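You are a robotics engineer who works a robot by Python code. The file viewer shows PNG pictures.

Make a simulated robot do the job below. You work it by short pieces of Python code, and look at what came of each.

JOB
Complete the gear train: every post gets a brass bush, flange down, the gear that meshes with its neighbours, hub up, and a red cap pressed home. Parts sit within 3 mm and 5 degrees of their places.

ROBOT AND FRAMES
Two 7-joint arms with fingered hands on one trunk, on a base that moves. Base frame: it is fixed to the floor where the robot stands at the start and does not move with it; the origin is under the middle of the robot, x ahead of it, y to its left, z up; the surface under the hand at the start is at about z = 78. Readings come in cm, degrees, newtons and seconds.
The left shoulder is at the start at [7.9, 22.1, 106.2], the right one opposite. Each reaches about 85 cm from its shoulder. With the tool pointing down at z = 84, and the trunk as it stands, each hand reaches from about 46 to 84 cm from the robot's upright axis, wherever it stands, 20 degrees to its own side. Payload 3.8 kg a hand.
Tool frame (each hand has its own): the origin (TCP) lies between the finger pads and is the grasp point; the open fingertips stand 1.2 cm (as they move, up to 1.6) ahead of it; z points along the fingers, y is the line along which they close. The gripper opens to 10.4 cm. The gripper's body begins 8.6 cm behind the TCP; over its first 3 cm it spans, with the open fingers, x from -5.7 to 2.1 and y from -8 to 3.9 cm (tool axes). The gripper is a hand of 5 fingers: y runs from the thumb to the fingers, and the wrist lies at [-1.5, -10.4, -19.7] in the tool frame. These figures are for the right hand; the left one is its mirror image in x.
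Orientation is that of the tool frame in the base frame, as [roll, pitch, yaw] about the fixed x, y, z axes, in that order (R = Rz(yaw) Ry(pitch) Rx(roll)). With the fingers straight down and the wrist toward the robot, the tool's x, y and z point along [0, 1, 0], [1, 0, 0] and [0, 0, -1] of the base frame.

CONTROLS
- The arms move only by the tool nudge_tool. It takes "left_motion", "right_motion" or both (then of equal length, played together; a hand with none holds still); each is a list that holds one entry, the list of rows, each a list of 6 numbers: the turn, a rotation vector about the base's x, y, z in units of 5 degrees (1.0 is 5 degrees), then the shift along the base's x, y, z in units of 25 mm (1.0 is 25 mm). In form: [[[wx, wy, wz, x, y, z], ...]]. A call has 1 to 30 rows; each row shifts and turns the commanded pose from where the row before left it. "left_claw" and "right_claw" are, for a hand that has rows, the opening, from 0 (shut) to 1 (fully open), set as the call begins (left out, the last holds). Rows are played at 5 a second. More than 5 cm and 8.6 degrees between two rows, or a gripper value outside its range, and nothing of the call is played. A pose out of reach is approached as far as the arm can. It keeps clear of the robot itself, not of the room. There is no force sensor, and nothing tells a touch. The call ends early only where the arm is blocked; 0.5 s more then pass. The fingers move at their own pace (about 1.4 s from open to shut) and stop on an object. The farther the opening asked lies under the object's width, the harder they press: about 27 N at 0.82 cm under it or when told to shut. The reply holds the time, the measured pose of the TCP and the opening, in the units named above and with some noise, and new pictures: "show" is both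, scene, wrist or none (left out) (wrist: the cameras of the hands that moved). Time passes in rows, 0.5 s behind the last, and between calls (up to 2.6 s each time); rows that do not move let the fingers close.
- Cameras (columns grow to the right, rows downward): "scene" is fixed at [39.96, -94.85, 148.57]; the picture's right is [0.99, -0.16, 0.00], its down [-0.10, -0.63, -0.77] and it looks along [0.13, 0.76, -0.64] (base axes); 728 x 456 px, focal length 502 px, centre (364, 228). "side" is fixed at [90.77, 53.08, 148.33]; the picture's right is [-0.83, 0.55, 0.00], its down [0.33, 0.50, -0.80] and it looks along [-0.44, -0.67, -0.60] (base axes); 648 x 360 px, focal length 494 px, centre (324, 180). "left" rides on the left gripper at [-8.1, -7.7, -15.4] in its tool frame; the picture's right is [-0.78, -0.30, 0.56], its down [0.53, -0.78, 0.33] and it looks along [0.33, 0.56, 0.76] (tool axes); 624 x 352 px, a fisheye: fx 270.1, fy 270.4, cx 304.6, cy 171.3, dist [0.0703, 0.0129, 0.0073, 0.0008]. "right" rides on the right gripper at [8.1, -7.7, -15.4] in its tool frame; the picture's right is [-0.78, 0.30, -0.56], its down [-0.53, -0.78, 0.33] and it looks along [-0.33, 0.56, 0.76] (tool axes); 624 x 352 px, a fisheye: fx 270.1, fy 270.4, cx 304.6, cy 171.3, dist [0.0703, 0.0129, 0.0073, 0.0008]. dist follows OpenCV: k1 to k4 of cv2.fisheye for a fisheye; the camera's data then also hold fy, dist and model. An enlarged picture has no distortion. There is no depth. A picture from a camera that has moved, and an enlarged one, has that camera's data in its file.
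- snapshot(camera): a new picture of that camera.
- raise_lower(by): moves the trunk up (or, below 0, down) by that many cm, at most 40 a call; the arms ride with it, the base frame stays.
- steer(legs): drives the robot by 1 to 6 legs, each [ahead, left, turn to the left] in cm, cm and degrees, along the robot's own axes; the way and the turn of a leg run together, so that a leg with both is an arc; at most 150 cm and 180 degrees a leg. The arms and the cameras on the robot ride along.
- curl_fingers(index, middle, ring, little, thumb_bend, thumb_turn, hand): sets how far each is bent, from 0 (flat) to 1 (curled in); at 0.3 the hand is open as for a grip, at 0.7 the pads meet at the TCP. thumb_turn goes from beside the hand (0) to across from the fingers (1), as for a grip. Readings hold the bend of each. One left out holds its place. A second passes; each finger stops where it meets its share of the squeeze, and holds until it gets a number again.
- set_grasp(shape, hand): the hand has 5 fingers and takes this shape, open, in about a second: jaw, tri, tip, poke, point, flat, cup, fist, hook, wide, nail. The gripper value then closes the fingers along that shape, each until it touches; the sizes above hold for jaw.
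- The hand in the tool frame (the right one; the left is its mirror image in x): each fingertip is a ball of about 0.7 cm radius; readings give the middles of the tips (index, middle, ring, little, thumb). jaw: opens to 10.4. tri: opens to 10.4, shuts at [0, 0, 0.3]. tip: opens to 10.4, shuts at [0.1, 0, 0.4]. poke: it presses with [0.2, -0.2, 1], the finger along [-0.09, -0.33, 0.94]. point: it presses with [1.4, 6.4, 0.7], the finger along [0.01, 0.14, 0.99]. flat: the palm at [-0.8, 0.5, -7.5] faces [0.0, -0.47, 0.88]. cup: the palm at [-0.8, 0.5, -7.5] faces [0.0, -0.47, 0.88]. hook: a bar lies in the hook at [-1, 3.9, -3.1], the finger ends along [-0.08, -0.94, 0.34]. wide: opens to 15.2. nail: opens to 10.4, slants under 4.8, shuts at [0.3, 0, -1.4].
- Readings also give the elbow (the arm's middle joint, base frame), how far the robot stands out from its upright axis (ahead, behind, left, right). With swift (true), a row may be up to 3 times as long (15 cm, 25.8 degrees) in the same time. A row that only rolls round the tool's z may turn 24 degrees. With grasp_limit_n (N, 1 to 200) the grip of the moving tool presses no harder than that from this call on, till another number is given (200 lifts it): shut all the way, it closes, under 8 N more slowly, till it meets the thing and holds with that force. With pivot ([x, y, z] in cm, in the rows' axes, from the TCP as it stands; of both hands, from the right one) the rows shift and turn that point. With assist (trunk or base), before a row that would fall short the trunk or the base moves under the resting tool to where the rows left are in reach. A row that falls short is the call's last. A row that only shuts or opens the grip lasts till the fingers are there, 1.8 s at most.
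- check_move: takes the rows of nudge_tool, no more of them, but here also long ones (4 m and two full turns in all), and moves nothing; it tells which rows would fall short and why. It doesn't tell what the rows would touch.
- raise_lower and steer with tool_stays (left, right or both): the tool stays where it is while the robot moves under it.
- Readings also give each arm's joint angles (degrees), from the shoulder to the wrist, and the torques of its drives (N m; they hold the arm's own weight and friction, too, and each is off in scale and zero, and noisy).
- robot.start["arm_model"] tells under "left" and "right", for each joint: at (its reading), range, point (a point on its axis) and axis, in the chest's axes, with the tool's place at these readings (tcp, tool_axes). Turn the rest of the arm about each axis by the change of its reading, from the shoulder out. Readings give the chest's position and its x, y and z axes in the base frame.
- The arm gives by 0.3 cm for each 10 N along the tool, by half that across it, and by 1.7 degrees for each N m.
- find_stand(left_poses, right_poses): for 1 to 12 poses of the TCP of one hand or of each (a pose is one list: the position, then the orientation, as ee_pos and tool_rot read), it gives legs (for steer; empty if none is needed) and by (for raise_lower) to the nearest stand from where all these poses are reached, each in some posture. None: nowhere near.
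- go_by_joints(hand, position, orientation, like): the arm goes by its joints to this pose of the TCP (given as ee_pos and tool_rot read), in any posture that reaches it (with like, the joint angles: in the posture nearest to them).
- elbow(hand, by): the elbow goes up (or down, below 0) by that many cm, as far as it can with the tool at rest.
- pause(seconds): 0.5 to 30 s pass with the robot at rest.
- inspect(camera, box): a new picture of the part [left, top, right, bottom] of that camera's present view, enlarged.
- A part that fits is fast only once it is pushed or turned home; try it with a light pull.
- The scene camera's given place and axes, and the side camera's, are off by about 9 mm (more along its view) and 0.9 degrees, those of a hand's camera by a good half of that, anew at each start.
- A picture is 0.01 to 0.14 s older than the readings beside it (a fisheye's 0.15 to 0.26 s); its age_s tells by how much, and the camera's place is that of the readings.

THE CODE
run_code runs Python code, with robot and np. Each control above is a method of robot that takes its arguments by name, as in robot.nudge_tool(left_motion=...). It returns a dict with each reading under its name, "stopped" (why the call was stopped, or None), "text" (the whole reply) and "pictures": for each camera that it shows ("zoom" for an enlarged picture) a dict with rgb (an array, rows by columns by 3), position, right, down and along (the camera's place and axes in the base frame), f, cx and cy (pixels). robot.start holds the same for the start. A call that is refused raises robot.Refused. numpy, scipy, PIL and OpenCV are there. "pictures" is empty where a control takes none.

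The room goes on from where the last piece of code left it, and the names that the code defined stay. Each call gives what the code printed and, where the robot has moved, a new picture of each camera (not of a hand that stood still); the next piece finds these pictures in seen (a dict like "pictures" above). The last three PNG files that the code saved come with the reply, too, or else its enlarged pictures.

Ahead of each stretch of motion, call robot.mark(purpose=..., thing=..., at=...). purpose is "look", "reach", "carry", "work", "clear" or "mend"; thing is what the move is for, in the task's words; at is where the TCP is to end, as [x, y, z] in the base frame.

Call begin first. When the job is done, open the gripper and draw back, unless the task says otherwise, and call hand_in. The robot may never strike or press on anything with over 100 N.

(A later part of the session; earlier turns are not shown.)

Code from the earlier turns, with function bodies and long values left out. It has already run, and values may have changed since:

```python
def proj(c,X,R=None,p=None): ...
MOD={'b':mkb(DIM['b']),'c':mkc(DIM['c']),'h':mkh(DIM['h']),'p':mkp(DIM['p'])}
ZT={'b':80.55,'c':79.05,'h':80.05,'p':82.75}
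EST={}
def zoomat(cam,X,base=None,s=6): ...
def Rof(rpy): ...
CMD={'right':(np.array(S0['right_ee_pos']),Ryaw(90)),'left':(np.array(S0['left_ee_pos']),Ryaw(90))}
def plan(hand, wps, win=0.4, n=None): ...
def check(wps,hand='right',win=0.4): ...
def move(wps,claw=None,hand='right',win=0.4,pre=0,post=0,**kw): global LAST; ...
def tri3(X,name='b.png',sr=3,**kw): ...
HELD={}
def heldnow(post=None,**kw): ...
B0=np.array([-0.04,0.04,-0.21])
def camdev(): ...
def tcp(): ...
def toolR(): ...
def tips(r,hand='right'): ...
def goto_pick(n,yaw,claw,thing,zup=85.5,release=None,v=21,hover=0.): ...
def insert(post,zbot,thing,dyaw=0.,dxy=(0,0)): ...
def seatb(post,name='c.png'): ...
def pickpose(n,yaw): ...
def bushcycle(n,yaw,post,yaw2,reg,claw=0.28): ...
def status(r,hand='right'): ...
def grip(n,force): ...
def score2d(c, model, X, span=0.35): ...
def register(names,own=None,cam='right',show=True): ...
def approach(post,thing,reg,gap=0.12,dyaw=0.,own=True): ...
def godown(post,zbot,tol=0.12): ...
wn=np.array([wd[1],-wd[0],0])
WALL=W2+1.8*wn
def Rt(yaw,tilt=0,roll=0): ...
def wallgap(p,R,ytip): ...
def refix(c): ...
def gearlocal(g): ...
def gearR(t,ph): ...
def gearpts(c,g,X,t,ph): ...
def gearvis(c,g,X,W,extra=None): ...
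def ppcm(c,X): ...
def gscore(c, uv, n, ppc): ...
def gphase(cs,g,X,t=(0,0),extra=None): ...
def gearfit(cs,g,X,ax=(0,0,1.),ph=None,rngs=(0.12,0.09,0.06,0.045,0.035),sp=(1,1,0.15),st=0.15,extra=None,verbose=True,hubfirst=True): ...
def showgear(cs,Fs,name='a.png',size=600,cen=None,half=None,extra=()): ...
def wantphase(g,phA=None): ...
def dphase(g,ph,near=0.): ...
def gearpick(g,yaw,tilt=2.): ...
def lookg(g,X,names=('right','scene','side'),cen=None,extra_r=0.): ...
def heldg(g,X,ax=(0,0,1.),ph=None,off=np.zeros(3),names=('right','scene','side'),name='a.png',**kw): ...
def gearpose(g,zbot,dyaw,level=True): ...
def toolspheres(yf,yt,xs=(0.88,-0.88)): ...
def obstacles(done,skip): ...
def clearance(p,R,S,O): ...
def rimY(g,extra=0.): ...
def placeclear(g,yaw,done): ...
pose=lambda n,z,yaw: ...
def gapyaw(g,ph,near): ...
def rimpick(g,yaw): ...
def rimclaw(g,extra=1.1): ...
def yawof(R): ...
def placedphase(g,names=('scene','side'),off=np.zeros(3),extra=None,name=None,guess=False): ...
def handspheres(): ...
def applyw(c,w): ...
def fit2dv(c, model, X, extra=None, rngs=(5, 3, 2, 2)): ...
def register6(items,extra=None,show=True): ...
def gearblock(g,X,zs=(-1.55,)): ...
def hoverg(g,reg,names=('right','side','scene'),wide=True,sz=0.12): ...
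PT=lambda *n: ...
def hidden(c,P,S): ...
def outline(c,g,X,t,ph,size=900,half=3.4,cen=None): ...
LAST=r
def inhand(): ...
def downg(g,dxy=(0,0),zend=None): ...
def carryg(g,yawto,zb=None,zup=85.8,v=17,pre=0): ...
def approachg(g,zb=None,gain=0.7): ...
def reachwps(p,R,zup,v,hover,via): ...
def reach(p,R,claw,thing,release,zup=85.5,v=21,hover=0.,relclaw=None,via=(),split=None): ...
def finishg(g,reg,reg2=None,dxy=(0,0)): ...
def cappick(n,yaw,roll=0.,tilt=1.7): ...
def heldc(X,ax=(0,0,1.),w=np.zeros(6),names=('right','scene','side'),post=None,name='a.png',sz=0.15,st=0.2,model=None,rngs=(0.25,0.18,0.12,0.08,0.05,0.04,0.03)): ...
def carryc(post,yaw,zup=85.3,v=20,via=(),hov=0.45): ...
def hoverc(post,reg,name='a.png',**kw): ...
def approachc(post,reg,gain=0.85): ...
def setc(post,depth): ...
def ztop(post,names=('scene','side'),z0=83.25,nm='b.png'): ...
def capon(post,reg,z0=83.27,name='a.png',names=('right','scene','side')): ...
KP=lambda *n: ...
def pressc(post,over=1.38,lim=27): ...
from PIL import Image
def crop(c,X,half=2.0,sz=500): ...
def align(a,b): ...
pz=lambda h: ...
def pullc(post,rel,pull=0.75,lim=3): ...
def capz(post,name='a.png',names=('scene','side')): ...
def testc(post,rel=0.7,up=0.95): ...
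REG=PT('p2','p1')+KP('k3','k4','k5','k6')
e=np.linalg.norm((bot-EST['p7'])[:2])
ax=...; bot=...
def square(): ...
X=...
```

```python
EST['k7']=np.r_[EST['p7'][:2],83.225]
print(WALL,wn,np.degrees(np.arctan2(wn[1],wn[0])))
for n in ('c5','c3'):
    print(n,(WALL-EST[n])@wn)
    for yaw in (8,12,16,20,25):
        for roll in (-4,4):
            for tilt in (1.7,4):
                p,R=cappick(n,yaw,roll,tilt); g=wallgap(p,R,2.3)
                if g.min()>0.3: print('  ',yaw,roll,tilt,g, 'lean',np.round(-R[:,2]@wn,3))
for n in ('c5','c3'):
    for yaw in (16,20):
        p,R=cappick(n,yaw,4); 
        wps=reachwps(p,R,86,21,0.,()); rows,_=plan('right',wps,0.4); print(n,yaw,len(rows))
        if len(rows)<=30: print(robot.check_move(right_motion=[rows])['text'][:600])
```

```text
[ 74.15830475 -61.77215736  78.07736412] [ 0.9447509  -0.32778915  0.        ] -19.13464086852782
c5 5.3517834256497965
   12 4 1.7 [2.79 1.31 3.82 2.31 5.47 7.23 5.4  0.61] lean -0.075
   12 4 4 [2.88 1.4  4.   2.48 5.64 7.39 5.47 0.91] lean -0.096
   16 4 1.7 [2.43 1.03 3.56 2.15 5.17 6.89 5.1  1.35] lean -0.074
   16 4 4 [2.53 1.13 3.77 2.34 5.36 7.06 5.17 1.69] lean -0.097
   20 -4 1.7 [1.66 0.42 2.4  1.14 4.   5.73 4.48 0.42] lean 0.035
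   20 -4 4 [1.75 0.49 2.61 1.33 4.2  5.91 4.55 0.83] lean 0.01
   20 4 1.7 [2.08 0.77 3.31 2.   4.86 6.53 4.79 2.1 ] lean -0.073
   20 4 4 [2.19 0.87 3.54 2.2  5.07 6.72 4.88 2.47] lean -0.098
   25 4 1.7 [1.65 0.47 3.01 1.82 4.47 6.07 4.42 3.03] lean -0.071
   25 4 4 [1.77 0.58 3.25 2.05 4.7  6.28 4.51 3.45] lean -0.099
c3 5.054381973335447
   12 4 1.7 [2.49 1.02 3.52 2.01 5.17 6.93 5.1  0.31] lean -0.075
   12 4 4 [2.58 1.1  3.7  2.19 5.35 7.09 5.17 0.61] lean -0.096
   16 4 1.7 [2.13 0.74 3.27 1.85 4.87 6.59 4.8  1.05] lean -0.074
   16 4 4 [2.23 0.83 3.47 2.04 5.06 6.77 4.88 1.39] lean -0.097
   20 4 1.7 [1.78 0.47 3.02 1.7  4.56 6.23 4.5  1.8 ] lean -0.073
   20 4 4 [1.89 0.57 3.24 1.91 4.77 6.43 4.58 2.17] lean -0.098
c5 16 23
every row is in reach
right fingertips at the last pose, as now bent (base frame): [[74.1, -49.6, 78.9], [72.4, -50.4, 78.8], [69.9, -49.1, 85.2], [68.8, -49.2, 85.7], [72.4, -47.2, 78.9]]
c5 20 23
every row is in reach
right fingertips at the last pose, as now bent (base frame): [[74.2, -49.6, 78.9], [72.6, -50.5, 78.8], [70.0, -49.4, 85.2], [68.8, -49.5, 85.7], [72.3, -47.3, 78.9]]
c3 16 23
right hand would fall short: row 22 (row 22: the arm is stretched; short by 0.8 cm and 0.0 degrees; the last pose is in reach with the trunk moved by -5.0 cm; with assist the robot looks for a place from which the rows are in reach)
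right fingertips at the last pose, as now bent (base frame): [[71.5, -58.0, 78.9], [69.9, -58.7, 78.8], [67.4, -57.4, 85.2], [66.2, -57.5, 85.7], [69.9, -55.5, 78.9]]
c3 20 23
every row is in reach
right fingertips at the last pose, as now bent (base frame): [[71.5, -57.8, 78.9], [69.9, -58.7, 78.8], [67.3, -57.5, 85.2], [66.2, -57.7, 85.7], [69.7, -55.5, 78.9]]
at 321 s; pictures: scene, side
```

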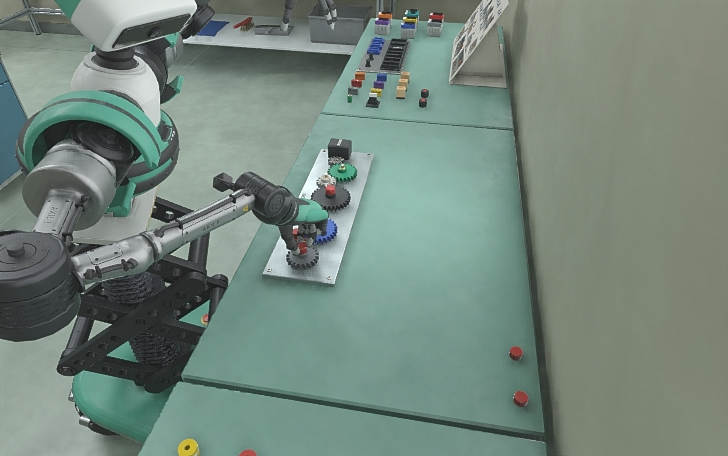

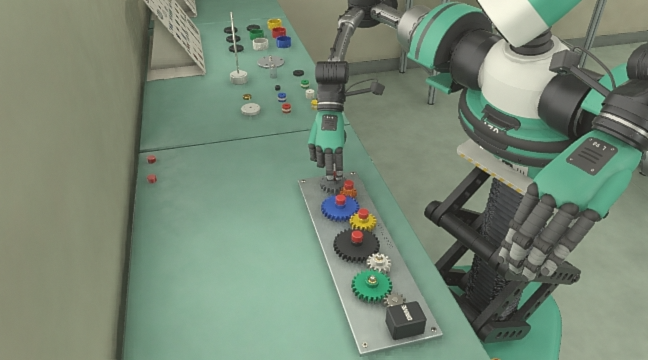

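```python
import cv2
def showhand(ytip,name='a.png',cams=('scene','side'),s=2.6):
    p=np.array(LAST['right_ee_pos']); R=Rof(LAST['right_tool_rot'])
    pts=[([-0.9,ytip+3.2,-3.3],0.8),([0.9,ytip+3.0,-2.8],0.8),([-0.9,3.6,-8],1.1),([1.0,3.3,-7.5],1.1),([8.1,-7.7,-15.4],3.0)]
    ims=[]
    for cam in cams:
        c=zoomat(cam,p+R@[2,-3,-8],s=s); im=np.ascontiguousarray(c['rgb'].copy())
        for q,r_ in pts:
            Q=p+R@q; u=proj(c,Q)[0]; cv2.circle(im,(int(u[0]),int(u[1])),int(r_*ppcm(c,Q)),(255,0,255),1)
        ims.append(cv2.resize(im,(int(im.shape[1]*600/im.shape[0]),600)))
    Image.fromarray(np.hstack(ims)).save(name)
showhand(1.1)
ims=[]
for cam in ('scene','side'):
    c=zoomat(cam,np.array([74.,-52,78.5]),s=5); im=np.ascontiguousarray(c['rgb'].copy()); wt=np.array([-wn[1],wn[0],0])
    for s_ in np.arange(-10,30,0.7):
        u=proj(c,WALL+s_*wt)[0]; cv2.circle(im,(int(u[0]),int(u[1])),1,(255,0,255),-1)
    ims.append(cv2.resize(im,(int(im.shape[1]*450/im.shape[0]),450)))
Image.fromarray(np.hstack(ims)).save('b.png')
```

```text
at 321 s; pictures: b.png
```

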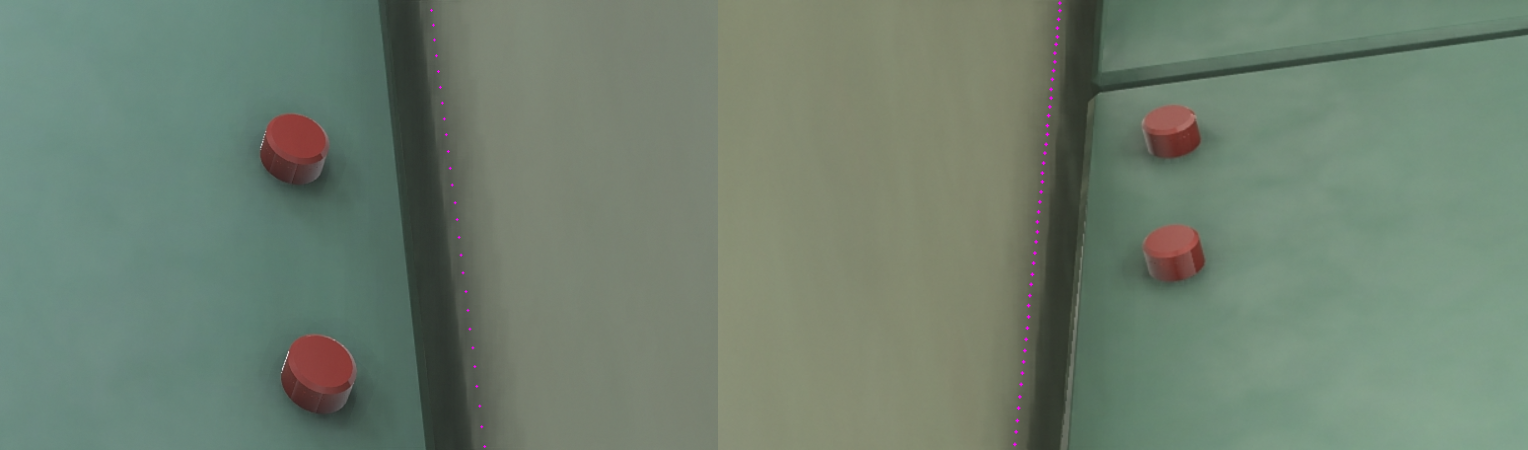

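View /workdir/runs/start0/a.png

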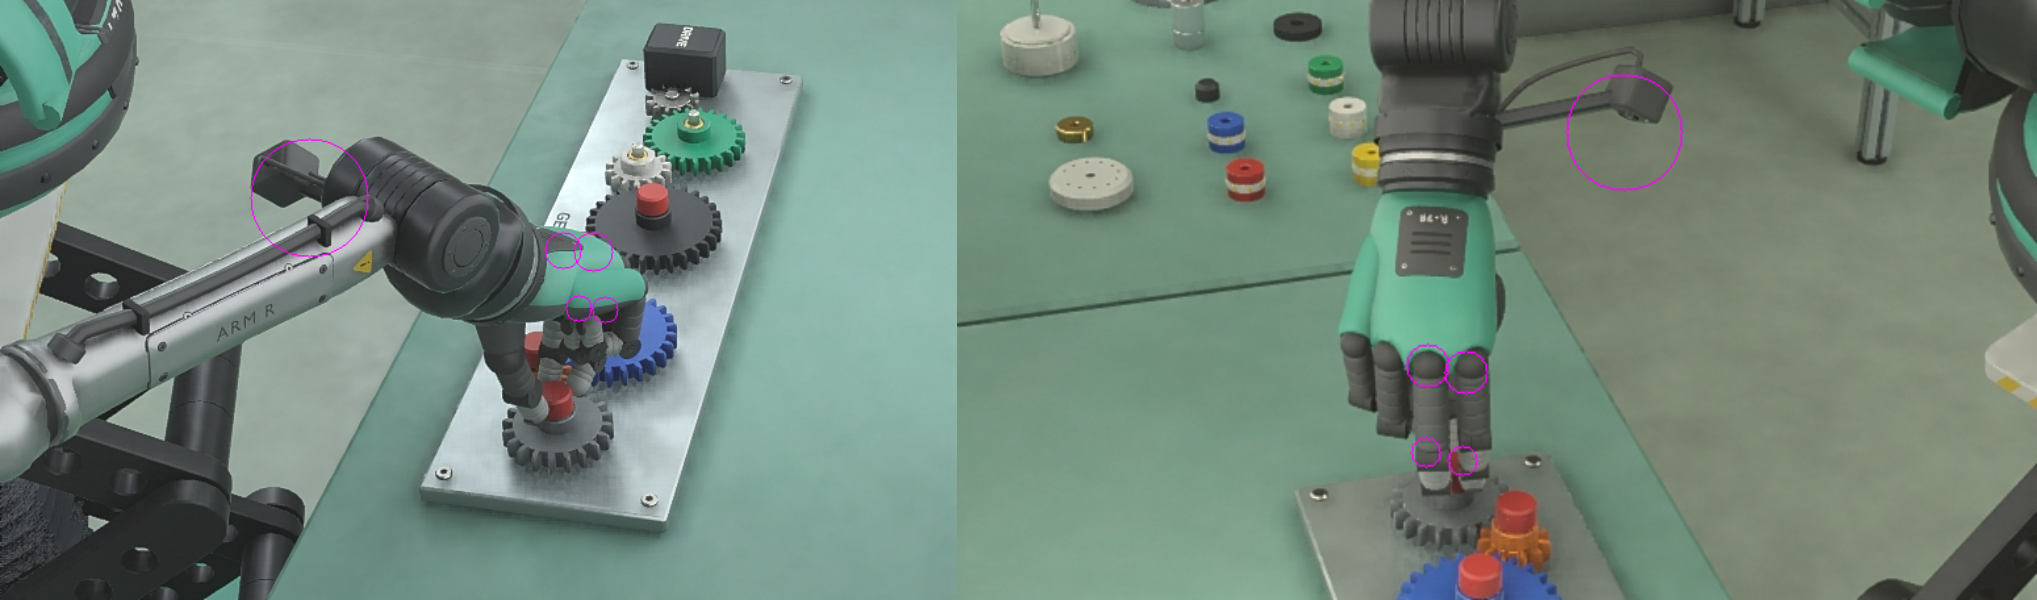

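```python
def wallgap(p,R,ytip):
    pts=[([-0.9,ytip+3.2,-3.3],0.8),([0.9,ytip+3.0,-2.8],0.8),([1.0,3.3,-7.5],1.1),([0.9,ytip,0.4],0.7),([8.8,-8.8,-16.9],2.3)]
    return np.round([(WALL-(p+R@q))@wn-r for q,r in pts],2)
for yaw in (12,14,16):
    p,R=cappick('c5',yaw,4,3); print(yaw,wallgap(p,R,2.3))
    n,t=check(reachwps(p,R,86,21,0.,())); print(n,t[:200])
    if 'every row' in t: break
p0,R0=CMD['right']; ph=p+[0,0,2.0]-0.6*wn
u=(ph-p0)*[1,1,0]; u/=np.linalg.norm(u)
wps=[(np.r_[p0[:2],85.5],R0,14),(np.r_[p0[:2],86.0]+1.5*u,R0,21),(np.r_[ph[:2],85.0]-3.0*wn-B0*[1,1,0],R,21,40),(ph-B0+[0,0,0.8],R,9),(ph-B0,R,5)]
rows,poses=plan('right',wps,0.4); print(len(rows),[wallgap(a+B0,b,2.3).min() for a,b in poses]); print(check(wps))
```

```text
12 [2.84 1.36 2.41 2.72 1.57]
24 every row is in reach
23 [np.float64(42.92), np.float64(41.63), np.float64(39.09), np.float64(36.37), np.float64(33.72), np.float64(31.16), np.float64(28.69), np.float64(26.3), np.float64(24.02), np.float64(21.83), np.float64(19.75), np.float64(17.71), np.float64(15.57), np.float64(13.52), np.float64(11.57), np.float64(9.7), np.float64(7.92), np.float64(6.22), np.float64(4.72), np.float64(3.42), np.float64(2.4), np.float64(1.97), np.float64(1.96)]
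(23, 'every row is in reach')
at 321 s; pictures: scene, side
```

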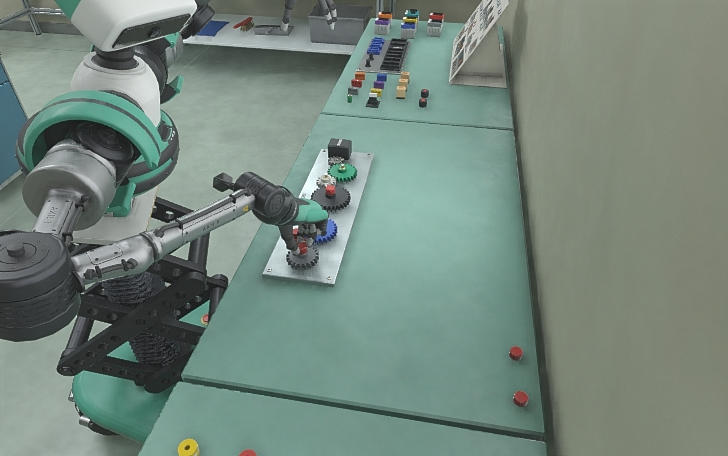

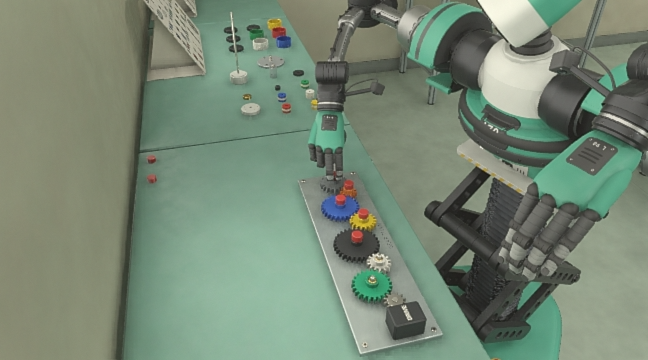

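```python
robot.mark(purpose='clear',thing='red cap',at=[float(p0[0]),float(p0[1]),85.3]); move([],claw=0.33,pre=1)
robot.mark(purpose='reach',thing='red cap',at=p.tolist())
r=move(wps,claw=0.33,post=1)
print(camdev().round(2)); capz('p7')
tri3(EST['c5'],items=[(MOD['c'],EST['c5'])])
```

```text
t 322.2 None pos [39.05, -21.07, 83.41] err [ 0.12 -0.07 -0.01] [ 0.1 -0.   0.2] tips [[0.93, 2.41, 0.36], [-0.8, 2.39, 0.43], [0.06, -2.52, 0.3]] q [64, 96, -58, 140, 92, -44, -8] elb [8, -51, 108]
t 327.4 None pos [72.45, -48.74, 81.18] err [ 0.1  -0.08  0.07] [0.4 0.2 0. ] tips [[0.79, 2.39, 0.4], [-0.8, 2.39, 0.43], [0.06, -2.52, 0.3]] q [91, 27, -59, 26, 25, -77, 80] elb [34, -33, 101]
[ 0.09 -0.28  0.08]
fit [ 38.89 -21.2   83.22] tilt deg [-0.   0.6] sd [0.03 0.04 0.04] [0.4 0.4] n [97, 111] shifts [[0.01, 0.01], [0.01, 0.0]]
in tool [-26.81 -33.57  -5.75] [ 0.072  0.042 -0.997] ('bottom - post', array([ 0.02, -0.02, -0.79]))
at 327 s; pictures: scene, right, side, a.png, b.png
```

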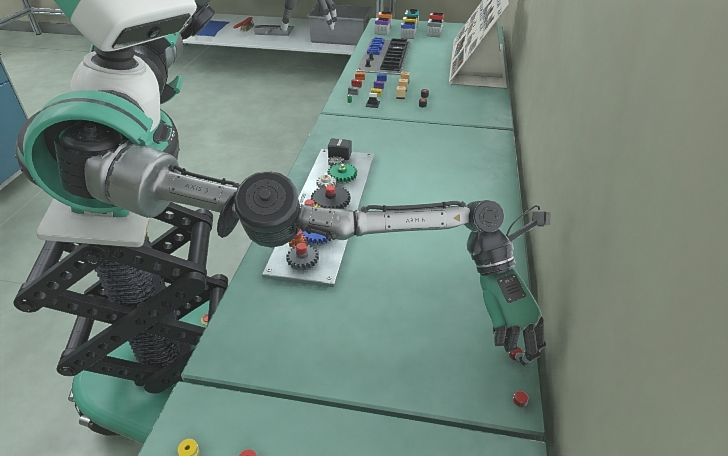

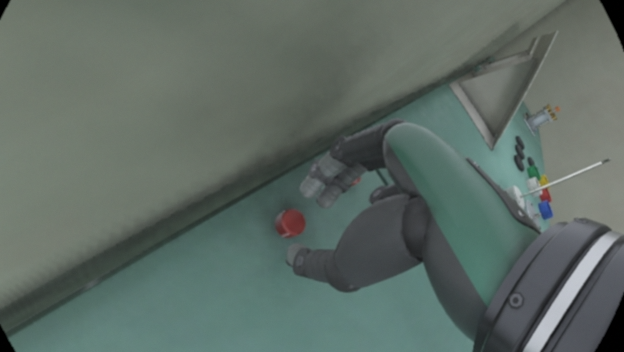

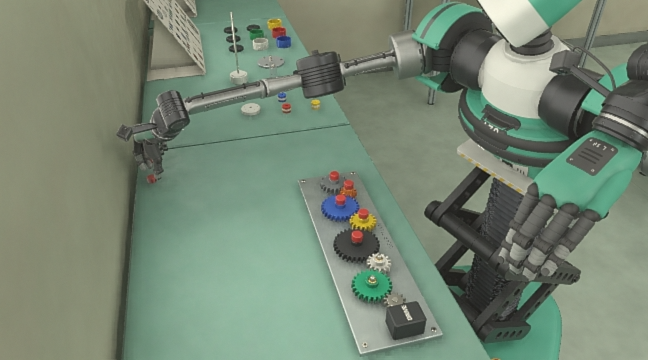

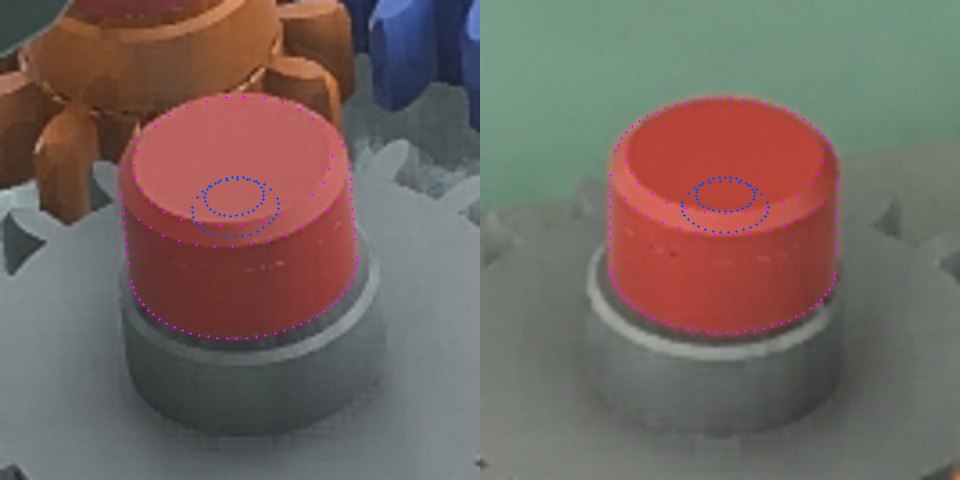

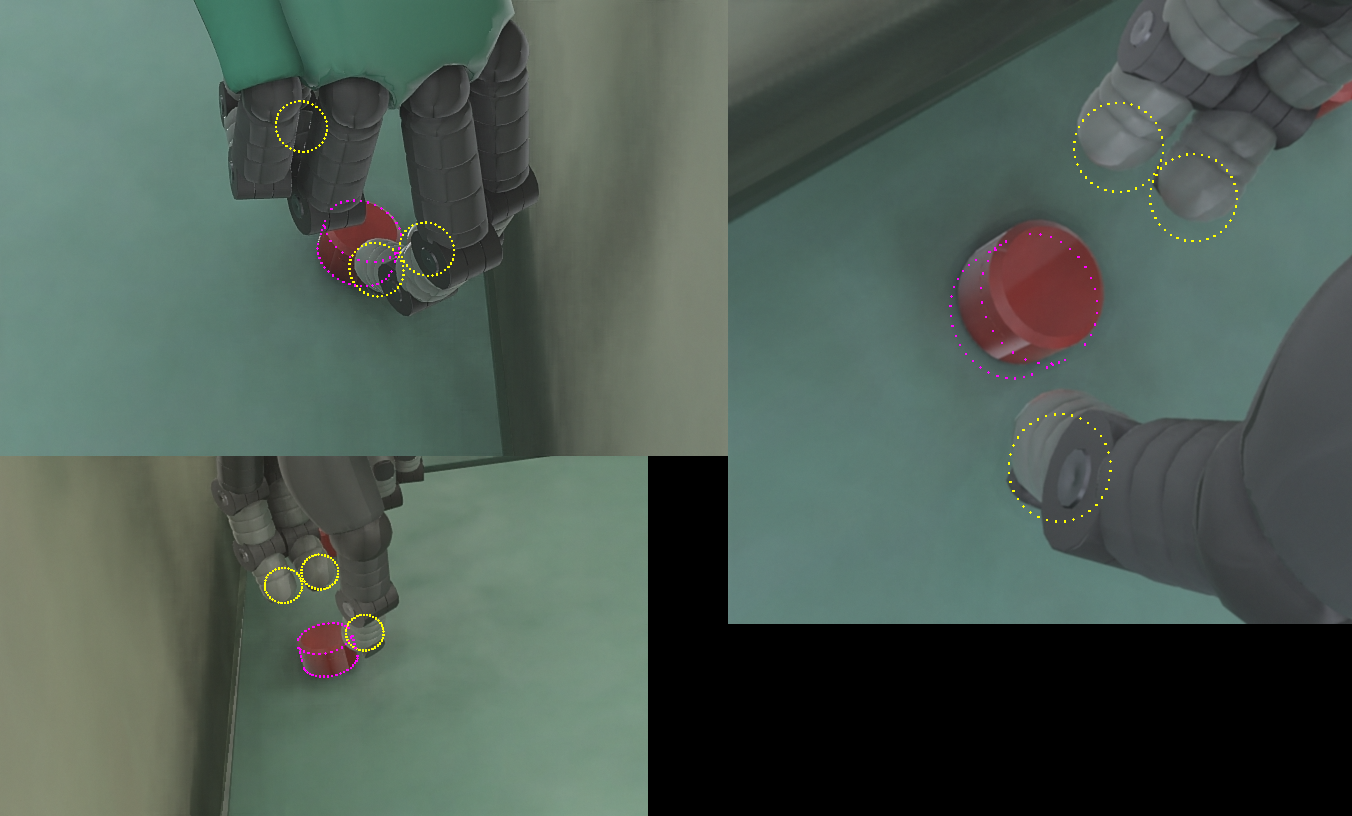

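```python
def showwall(ytip,name='b.png',s=5):
    p_=np.array(LAST['right_ee_pos']); R_=Rof(LAST['right_tool_rot'])
    pts=[([-0.9,ytip+3.2,-3.3],0.8),([0.9,ytip+3.0,-2.8],0.8),([1.0,3.3,-7.5],1.1),([8.8,-8.8,-16.9],2.3)]
    ims=[]
    for cam in ('scene','side'):
        row=[]
        for cen in ([0,3,-4],[8.8,-8.8,-16.9]):
            c=zoomat(cam,p_+R_@cen,s=s); im=np.ascontiguousarray(c['rgb'].copy())
            for q,r_ in pts:
                Q=p_+R_@q; u=proj(c,Q)[0]; cv2.circle(im,(int(u[0]),int(u[1])),int(r_*ppcm(c,Q)),(255,0,255),1)
                u=proj(c,Q+((WALL-Q)@wn)*wn)[0]; cv2.circle(im,(int(u[0]),int(u[1])),3,(255,255,0),-1)
            row.append(cv2.resize(im,(720,430)))
        ims.append(np.hstack(row))
    Image.fromarray(np.vstack(ims)).save(name)
showwall(2.4)
```

```text
at 327 s; pictures: b.png
```

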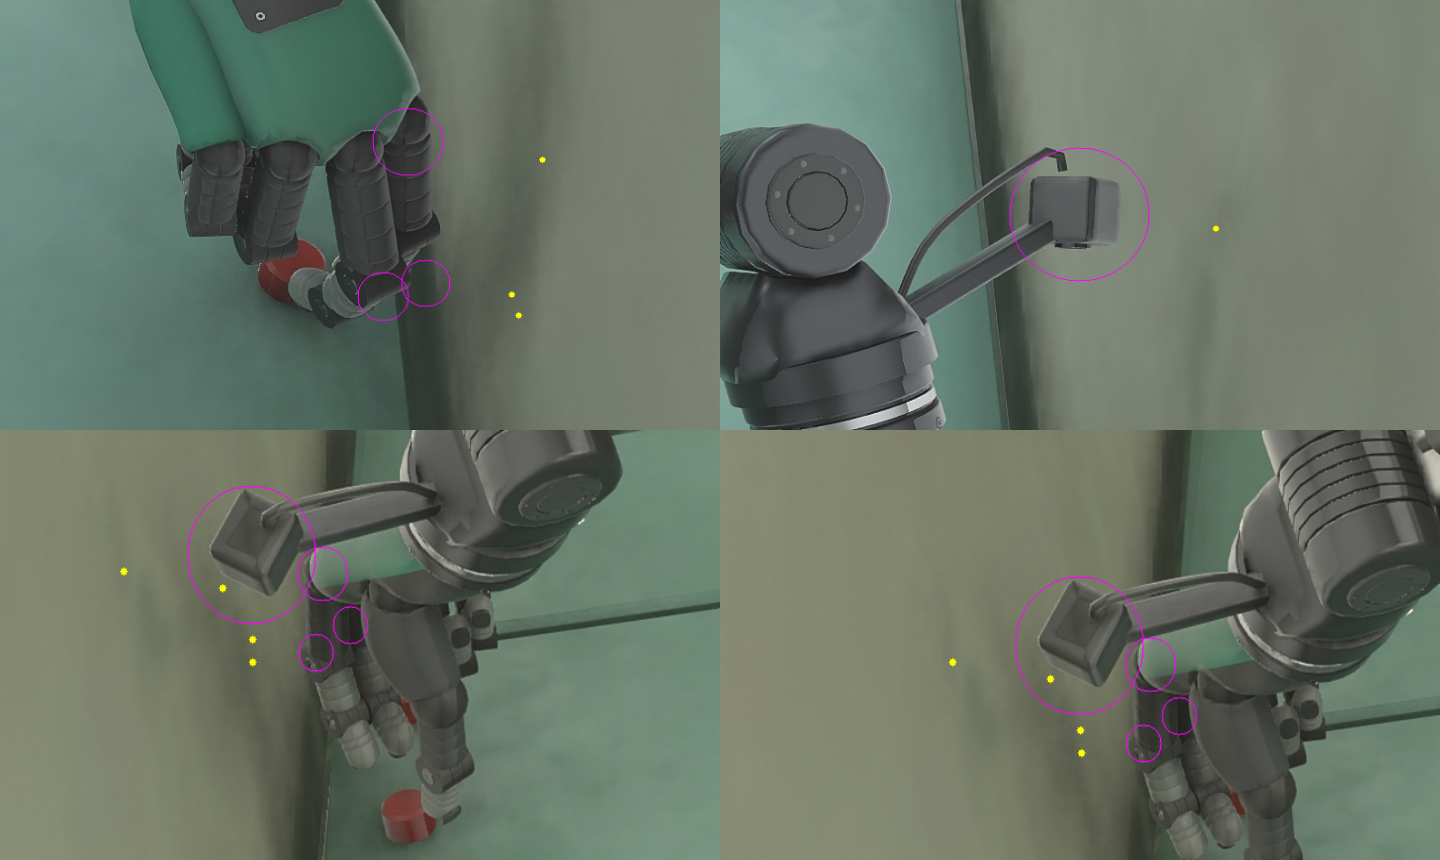

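```python
pf=p+[-0.03,0.03,0.1]
robot.mark(purpose='reach',thing='red cap',at=pf.tolist())
r=move([(pf-B0+[0,0,1.2],R,3.5),(pf-B0,R,4)],post=1)
print(camdev().round(2))
tri3(EST['c5'],items=[(MOD['c'],EST['c5'])])
```

```text
t 329.2 None pos [72.87, -48.92, 79.34] err [-0.02 -0.09  0.13] [ 0.  -0.2  0. ] tips [[0.79, 2.39, 0.4], [-0.8, 2.39, 0.43], [0.06, -2.52, 0.3]] q [94, 21, -64, 13, 28, -69, 79] elb [36, -30, 102]
[-0.14 -0.15  0.2 ]
at 329 s; pictures: scene, right, side, b.png
```

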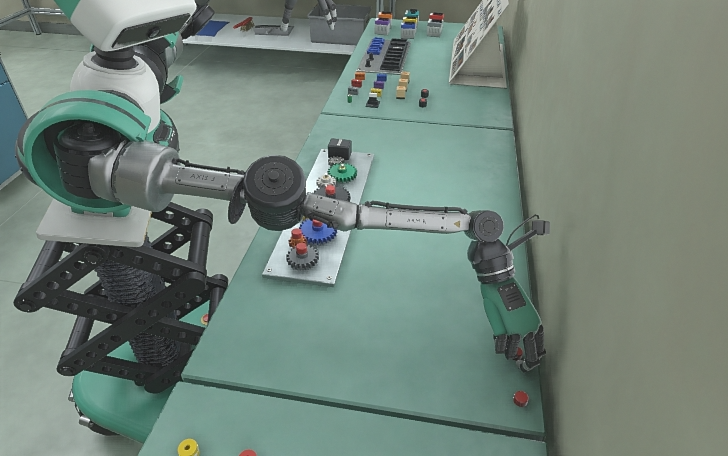

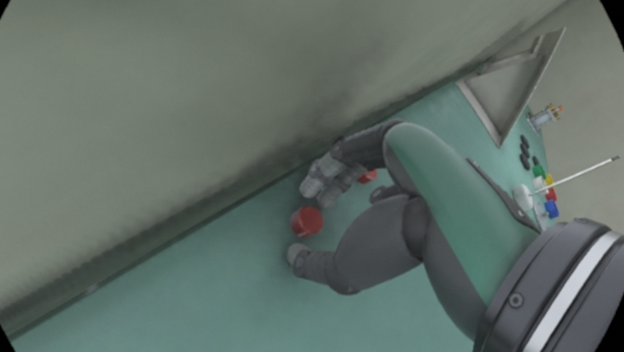

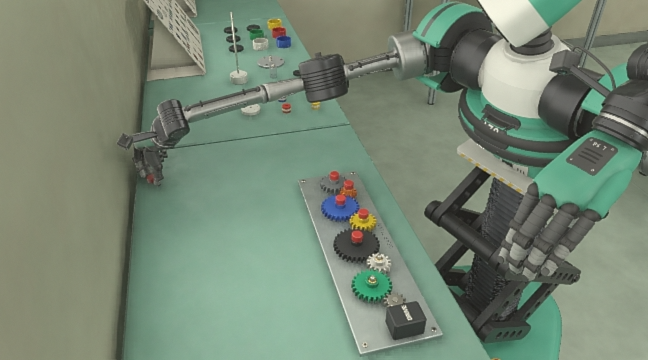

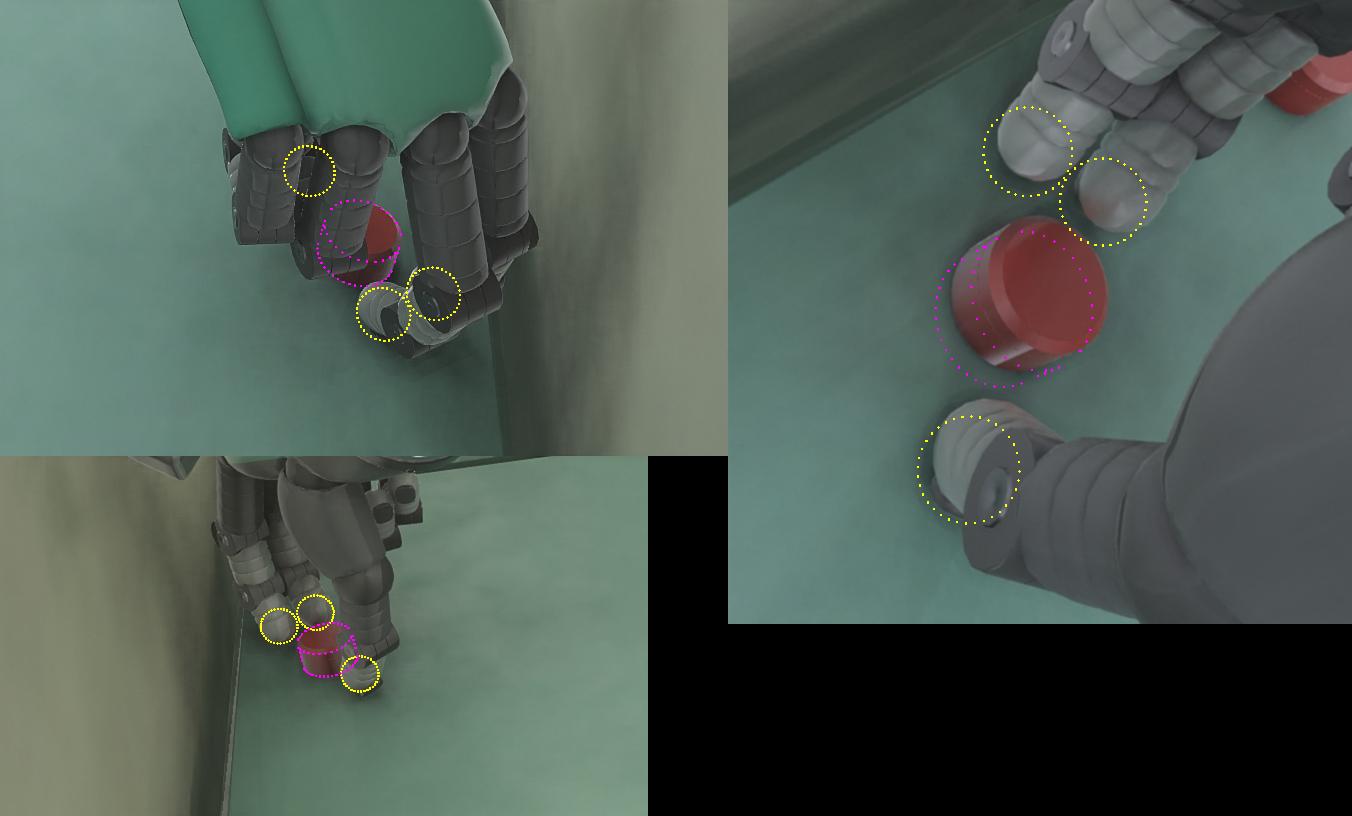

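```python
move([],claw=0,pre=3,grasp_limit_n=10)
X,ax,bot=heldc(EST['c5'],sz=0.05,st=0.03,name='b.png')
print(X-EST['c5'])
def carrywps(post,yaw,zup=85.9,v=20,hov=0.45,off=(0,0)):
    p0,R0=CMD['right']; a=HELD['a']; R=Rt(yaw,0); R=align(R@a,np.array([0,0,1.]))@R
    p=np.r_[EST[post][:2]+off,ZT['p']+hov]-R@(HELD['p']-1.248*a); u=(p-p0)*[1,1,0]; u/=np.linalg.norm(u)
    return p,[(np.r_[p0[:2],p0[2]+2.5]-0.5*wn,R0,9),(np.r_[p0[:2],zup]+4*u,R0,16),(np.r_[p[:2],zup]-B0*[1,1,0],R,v,40),(p-B0,R,5)]
for yaw in (70,80,90,100):
    pp,wps=carrywps('p2',yaw); print(yaw,check(wps,win=0.5))
```

```text
t 331.4 None pos [72.89, -48.89, 79.36] err [ 0.   -0.06  0.15] [ 0.  -0.2  0. ] tips [[0.85, 1.32, 0.42], [-0.85, 1.21, 0.4], [0.0, -1.52, 0.37]] q [94, 21, -64, 13, 28, -69, 79] elb [36, -30, 102]
fit [ 72.98 -48.92  79.36] tilt deg [ 1.1 -0.2] sd [0.02 0.02 0.03] [0.6 0.5] n [68, 12, 49] shifts [[0.03, -0.02], [0.03, -0.03], [0.05, 0.15]]
in tool [ 0.08  0.12 -0.14] [ 0.088  0.06  -0.994] 
[ 0.00623068 -0.0558779   0.02762575]
70 (21, 'every row is in reach')
80 (21, 'every row is in reach')
90 (21, 'every row is in reach')
100 (21, 'every row is in reach')
at 331 s; pictures: scene, right, side, b.png
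```

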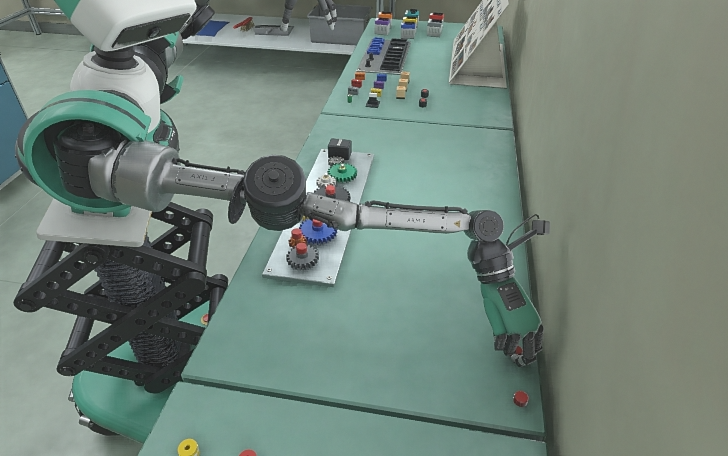

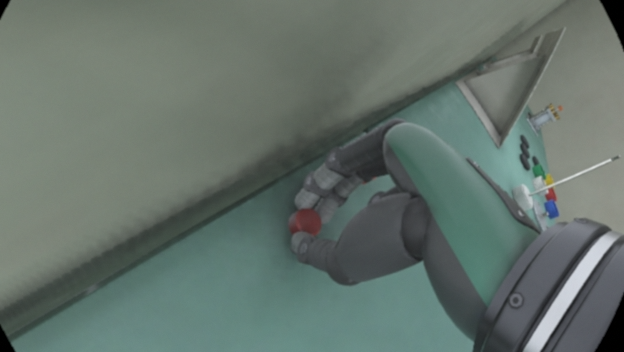

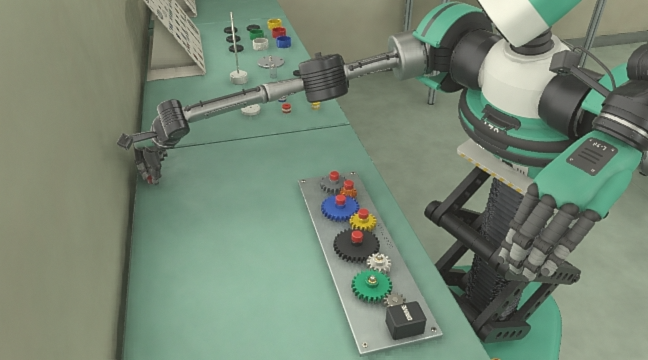

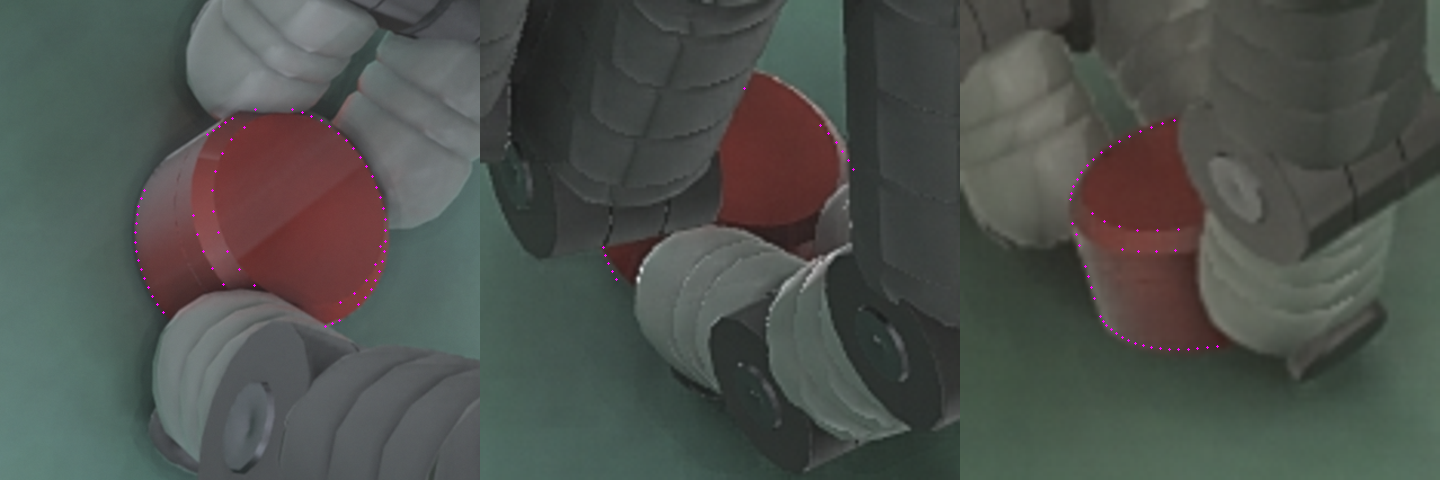

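```python
pp,wps=carrywps('p2',95,off=(0.15,0.0))
robot.mark(purpose='carry',thing='red cap',at=pp.tolist())
move(wps,win=0.5,post=1)
REG=PT('p1','drive')[:1]+KP('k3','k4')+['green']
register6(REG)
X,ax,bot=hoverc('p2',REG)
```

```text
t 336.1 None pos [46.21, 4.09, 84.25] err [-0.03 -0.22 -0.06] [-0.  0. -0.] tips [[0.98, 1.35, 0.4], [-0.81, 1.17, 0.46], [0.0, -1.52, 0.37]] q [76, 24, -71, 123, 30, -98, 78] elb [33, -32, 94]
   p1 [ 0.19 -0.08] res 0.002 0.97
   k4 [ 0.16 -0.09] res 0.007 0.99
   green [ 0.19 -0.11] res 0.018 0.93
hand view fix [0.03 0.06 0.04] [-0.15  0.08 -0.01] n 3 res [0.2, 0.3, 0.2, 0.0, 0.6, 0.3]
hand view fix [0.03 0.06 0.04] [-0.15  0.08 -0.  ] n 3 res [0.3, 0.4, 0.2, 0.0, 0.6, 0.3]
fit [46.04  4.62 84.48] tilt deg [-0.2 -3. ] sd [0.02 0.02 0.03] [0.4 0.3] n [76, 70, 56] shifts [[0.01, -0.01], [-0.0, 0.05], [0.01, 0.02]]
in tool [ 0.34 -0.16 -0.15] [ 0.037  0.051 -0.998] ('bottom - post', array([-0.15,  0.29,  0.47]))
at 336 s; pictures: scene, right, side, a.png
```

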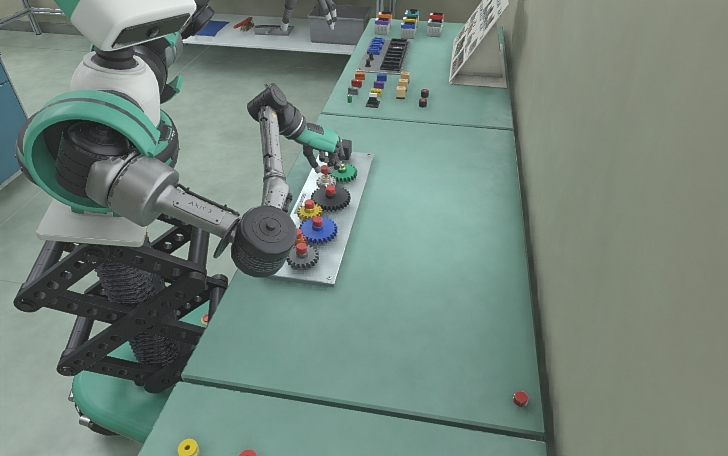

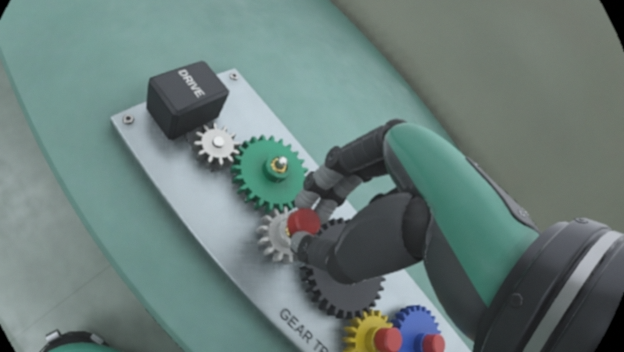

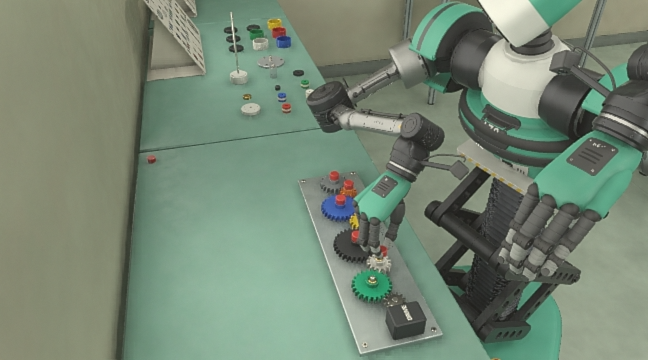

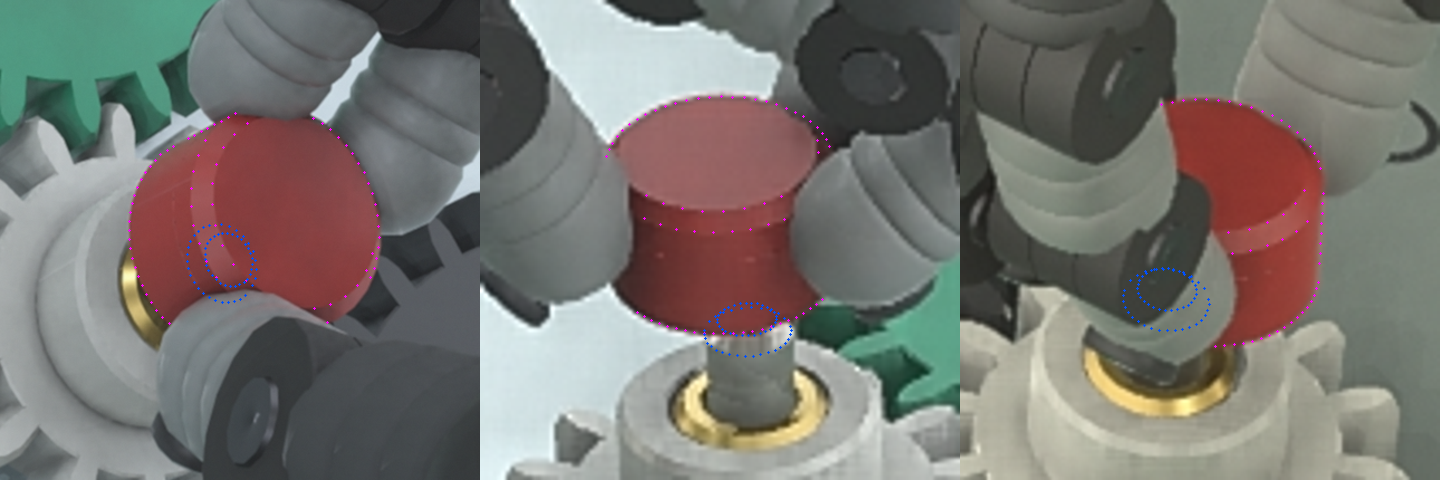

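```python
X,ax,bot=approachc('p2',REG); print(camdev().round(2))
e=np.linalg.norm((bot-EST['p2'])[:2])
if e<0.16 and ax[2]>np.cos(np.radians(2.5)):
    setc('p2',0.6); X,ax,bot=hoverc('p2',REG); print(camdev().round(2))
```

```text
t 337.4 None pos [46.43, 4.04, 84.16] err [ 0.06 -0.08  0.16] [ 0.2  0.3 -0.1] tips [[0.98, 1.35, 0.4], [-0.87, 1.11, 0.35], [0.05, -1.61, 0.29]] q [76, 22, -72, 121, 31, -100, 77] elb [33, -31, 94]
hand view fix [0.06 0.06 0.04] [-0.21 -0.01 -0.15] n 3 res [0.2, 0.4, 0.1, 0.1, 0.4, 0.2]
fit [46.11  4.52 84.13] tilt deg [0.4 0.8] sd [0.02 0.02 0.02] [0.4 0.3] n [77, 69, 56] shifts [[-0.02, 0.02], [0.07, -0.03], [-0.06, -0.03]]
in tool [ 0.43 -0.22 -0.13] [ 0.05   0.06  -0.997] ('bottom - post', array([-0.09,  0.11,  0.12]))
[0.07 0.1  0.2 ]
t 338.9 None pos [46.41, 4.08, 83.31] err [-0.05  0.08  0.03] [ 0.2  0.3 -0.1] tips [[0.98, 1.35, 0.4], [-0.76, 1.08, 0.29], [0.05, -1.61, 0.29]] q [76, 23, -73, 121, 30, -99, 77] elb [33, -31, 94]
hand view fix [0.04 0.07 0.09] [-0.26  0.09 -0.05] n 3 res [0.0, 0.5, 0.3, 0.1, 0.6, 0.3]
fit [46.22  4.4  83.48] tilt deg [0.5 0.9] sd [0.02 0.02 0.02] [0.4 0.3] n [76, 68, 56] shifts [[-0.0, 0.0], [0.02, 0.0], [-0.01, 0.0]]
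in tool [ 0.43 -0.19 -0.19] [ 0.053  0.062 -0.997] ('bottom - post', array([ 0.02, -0.01, -0.53]))
[0.15 0.   0.2 ]
at 339 s; pictures: scene, right, side, b.png, a.png
```

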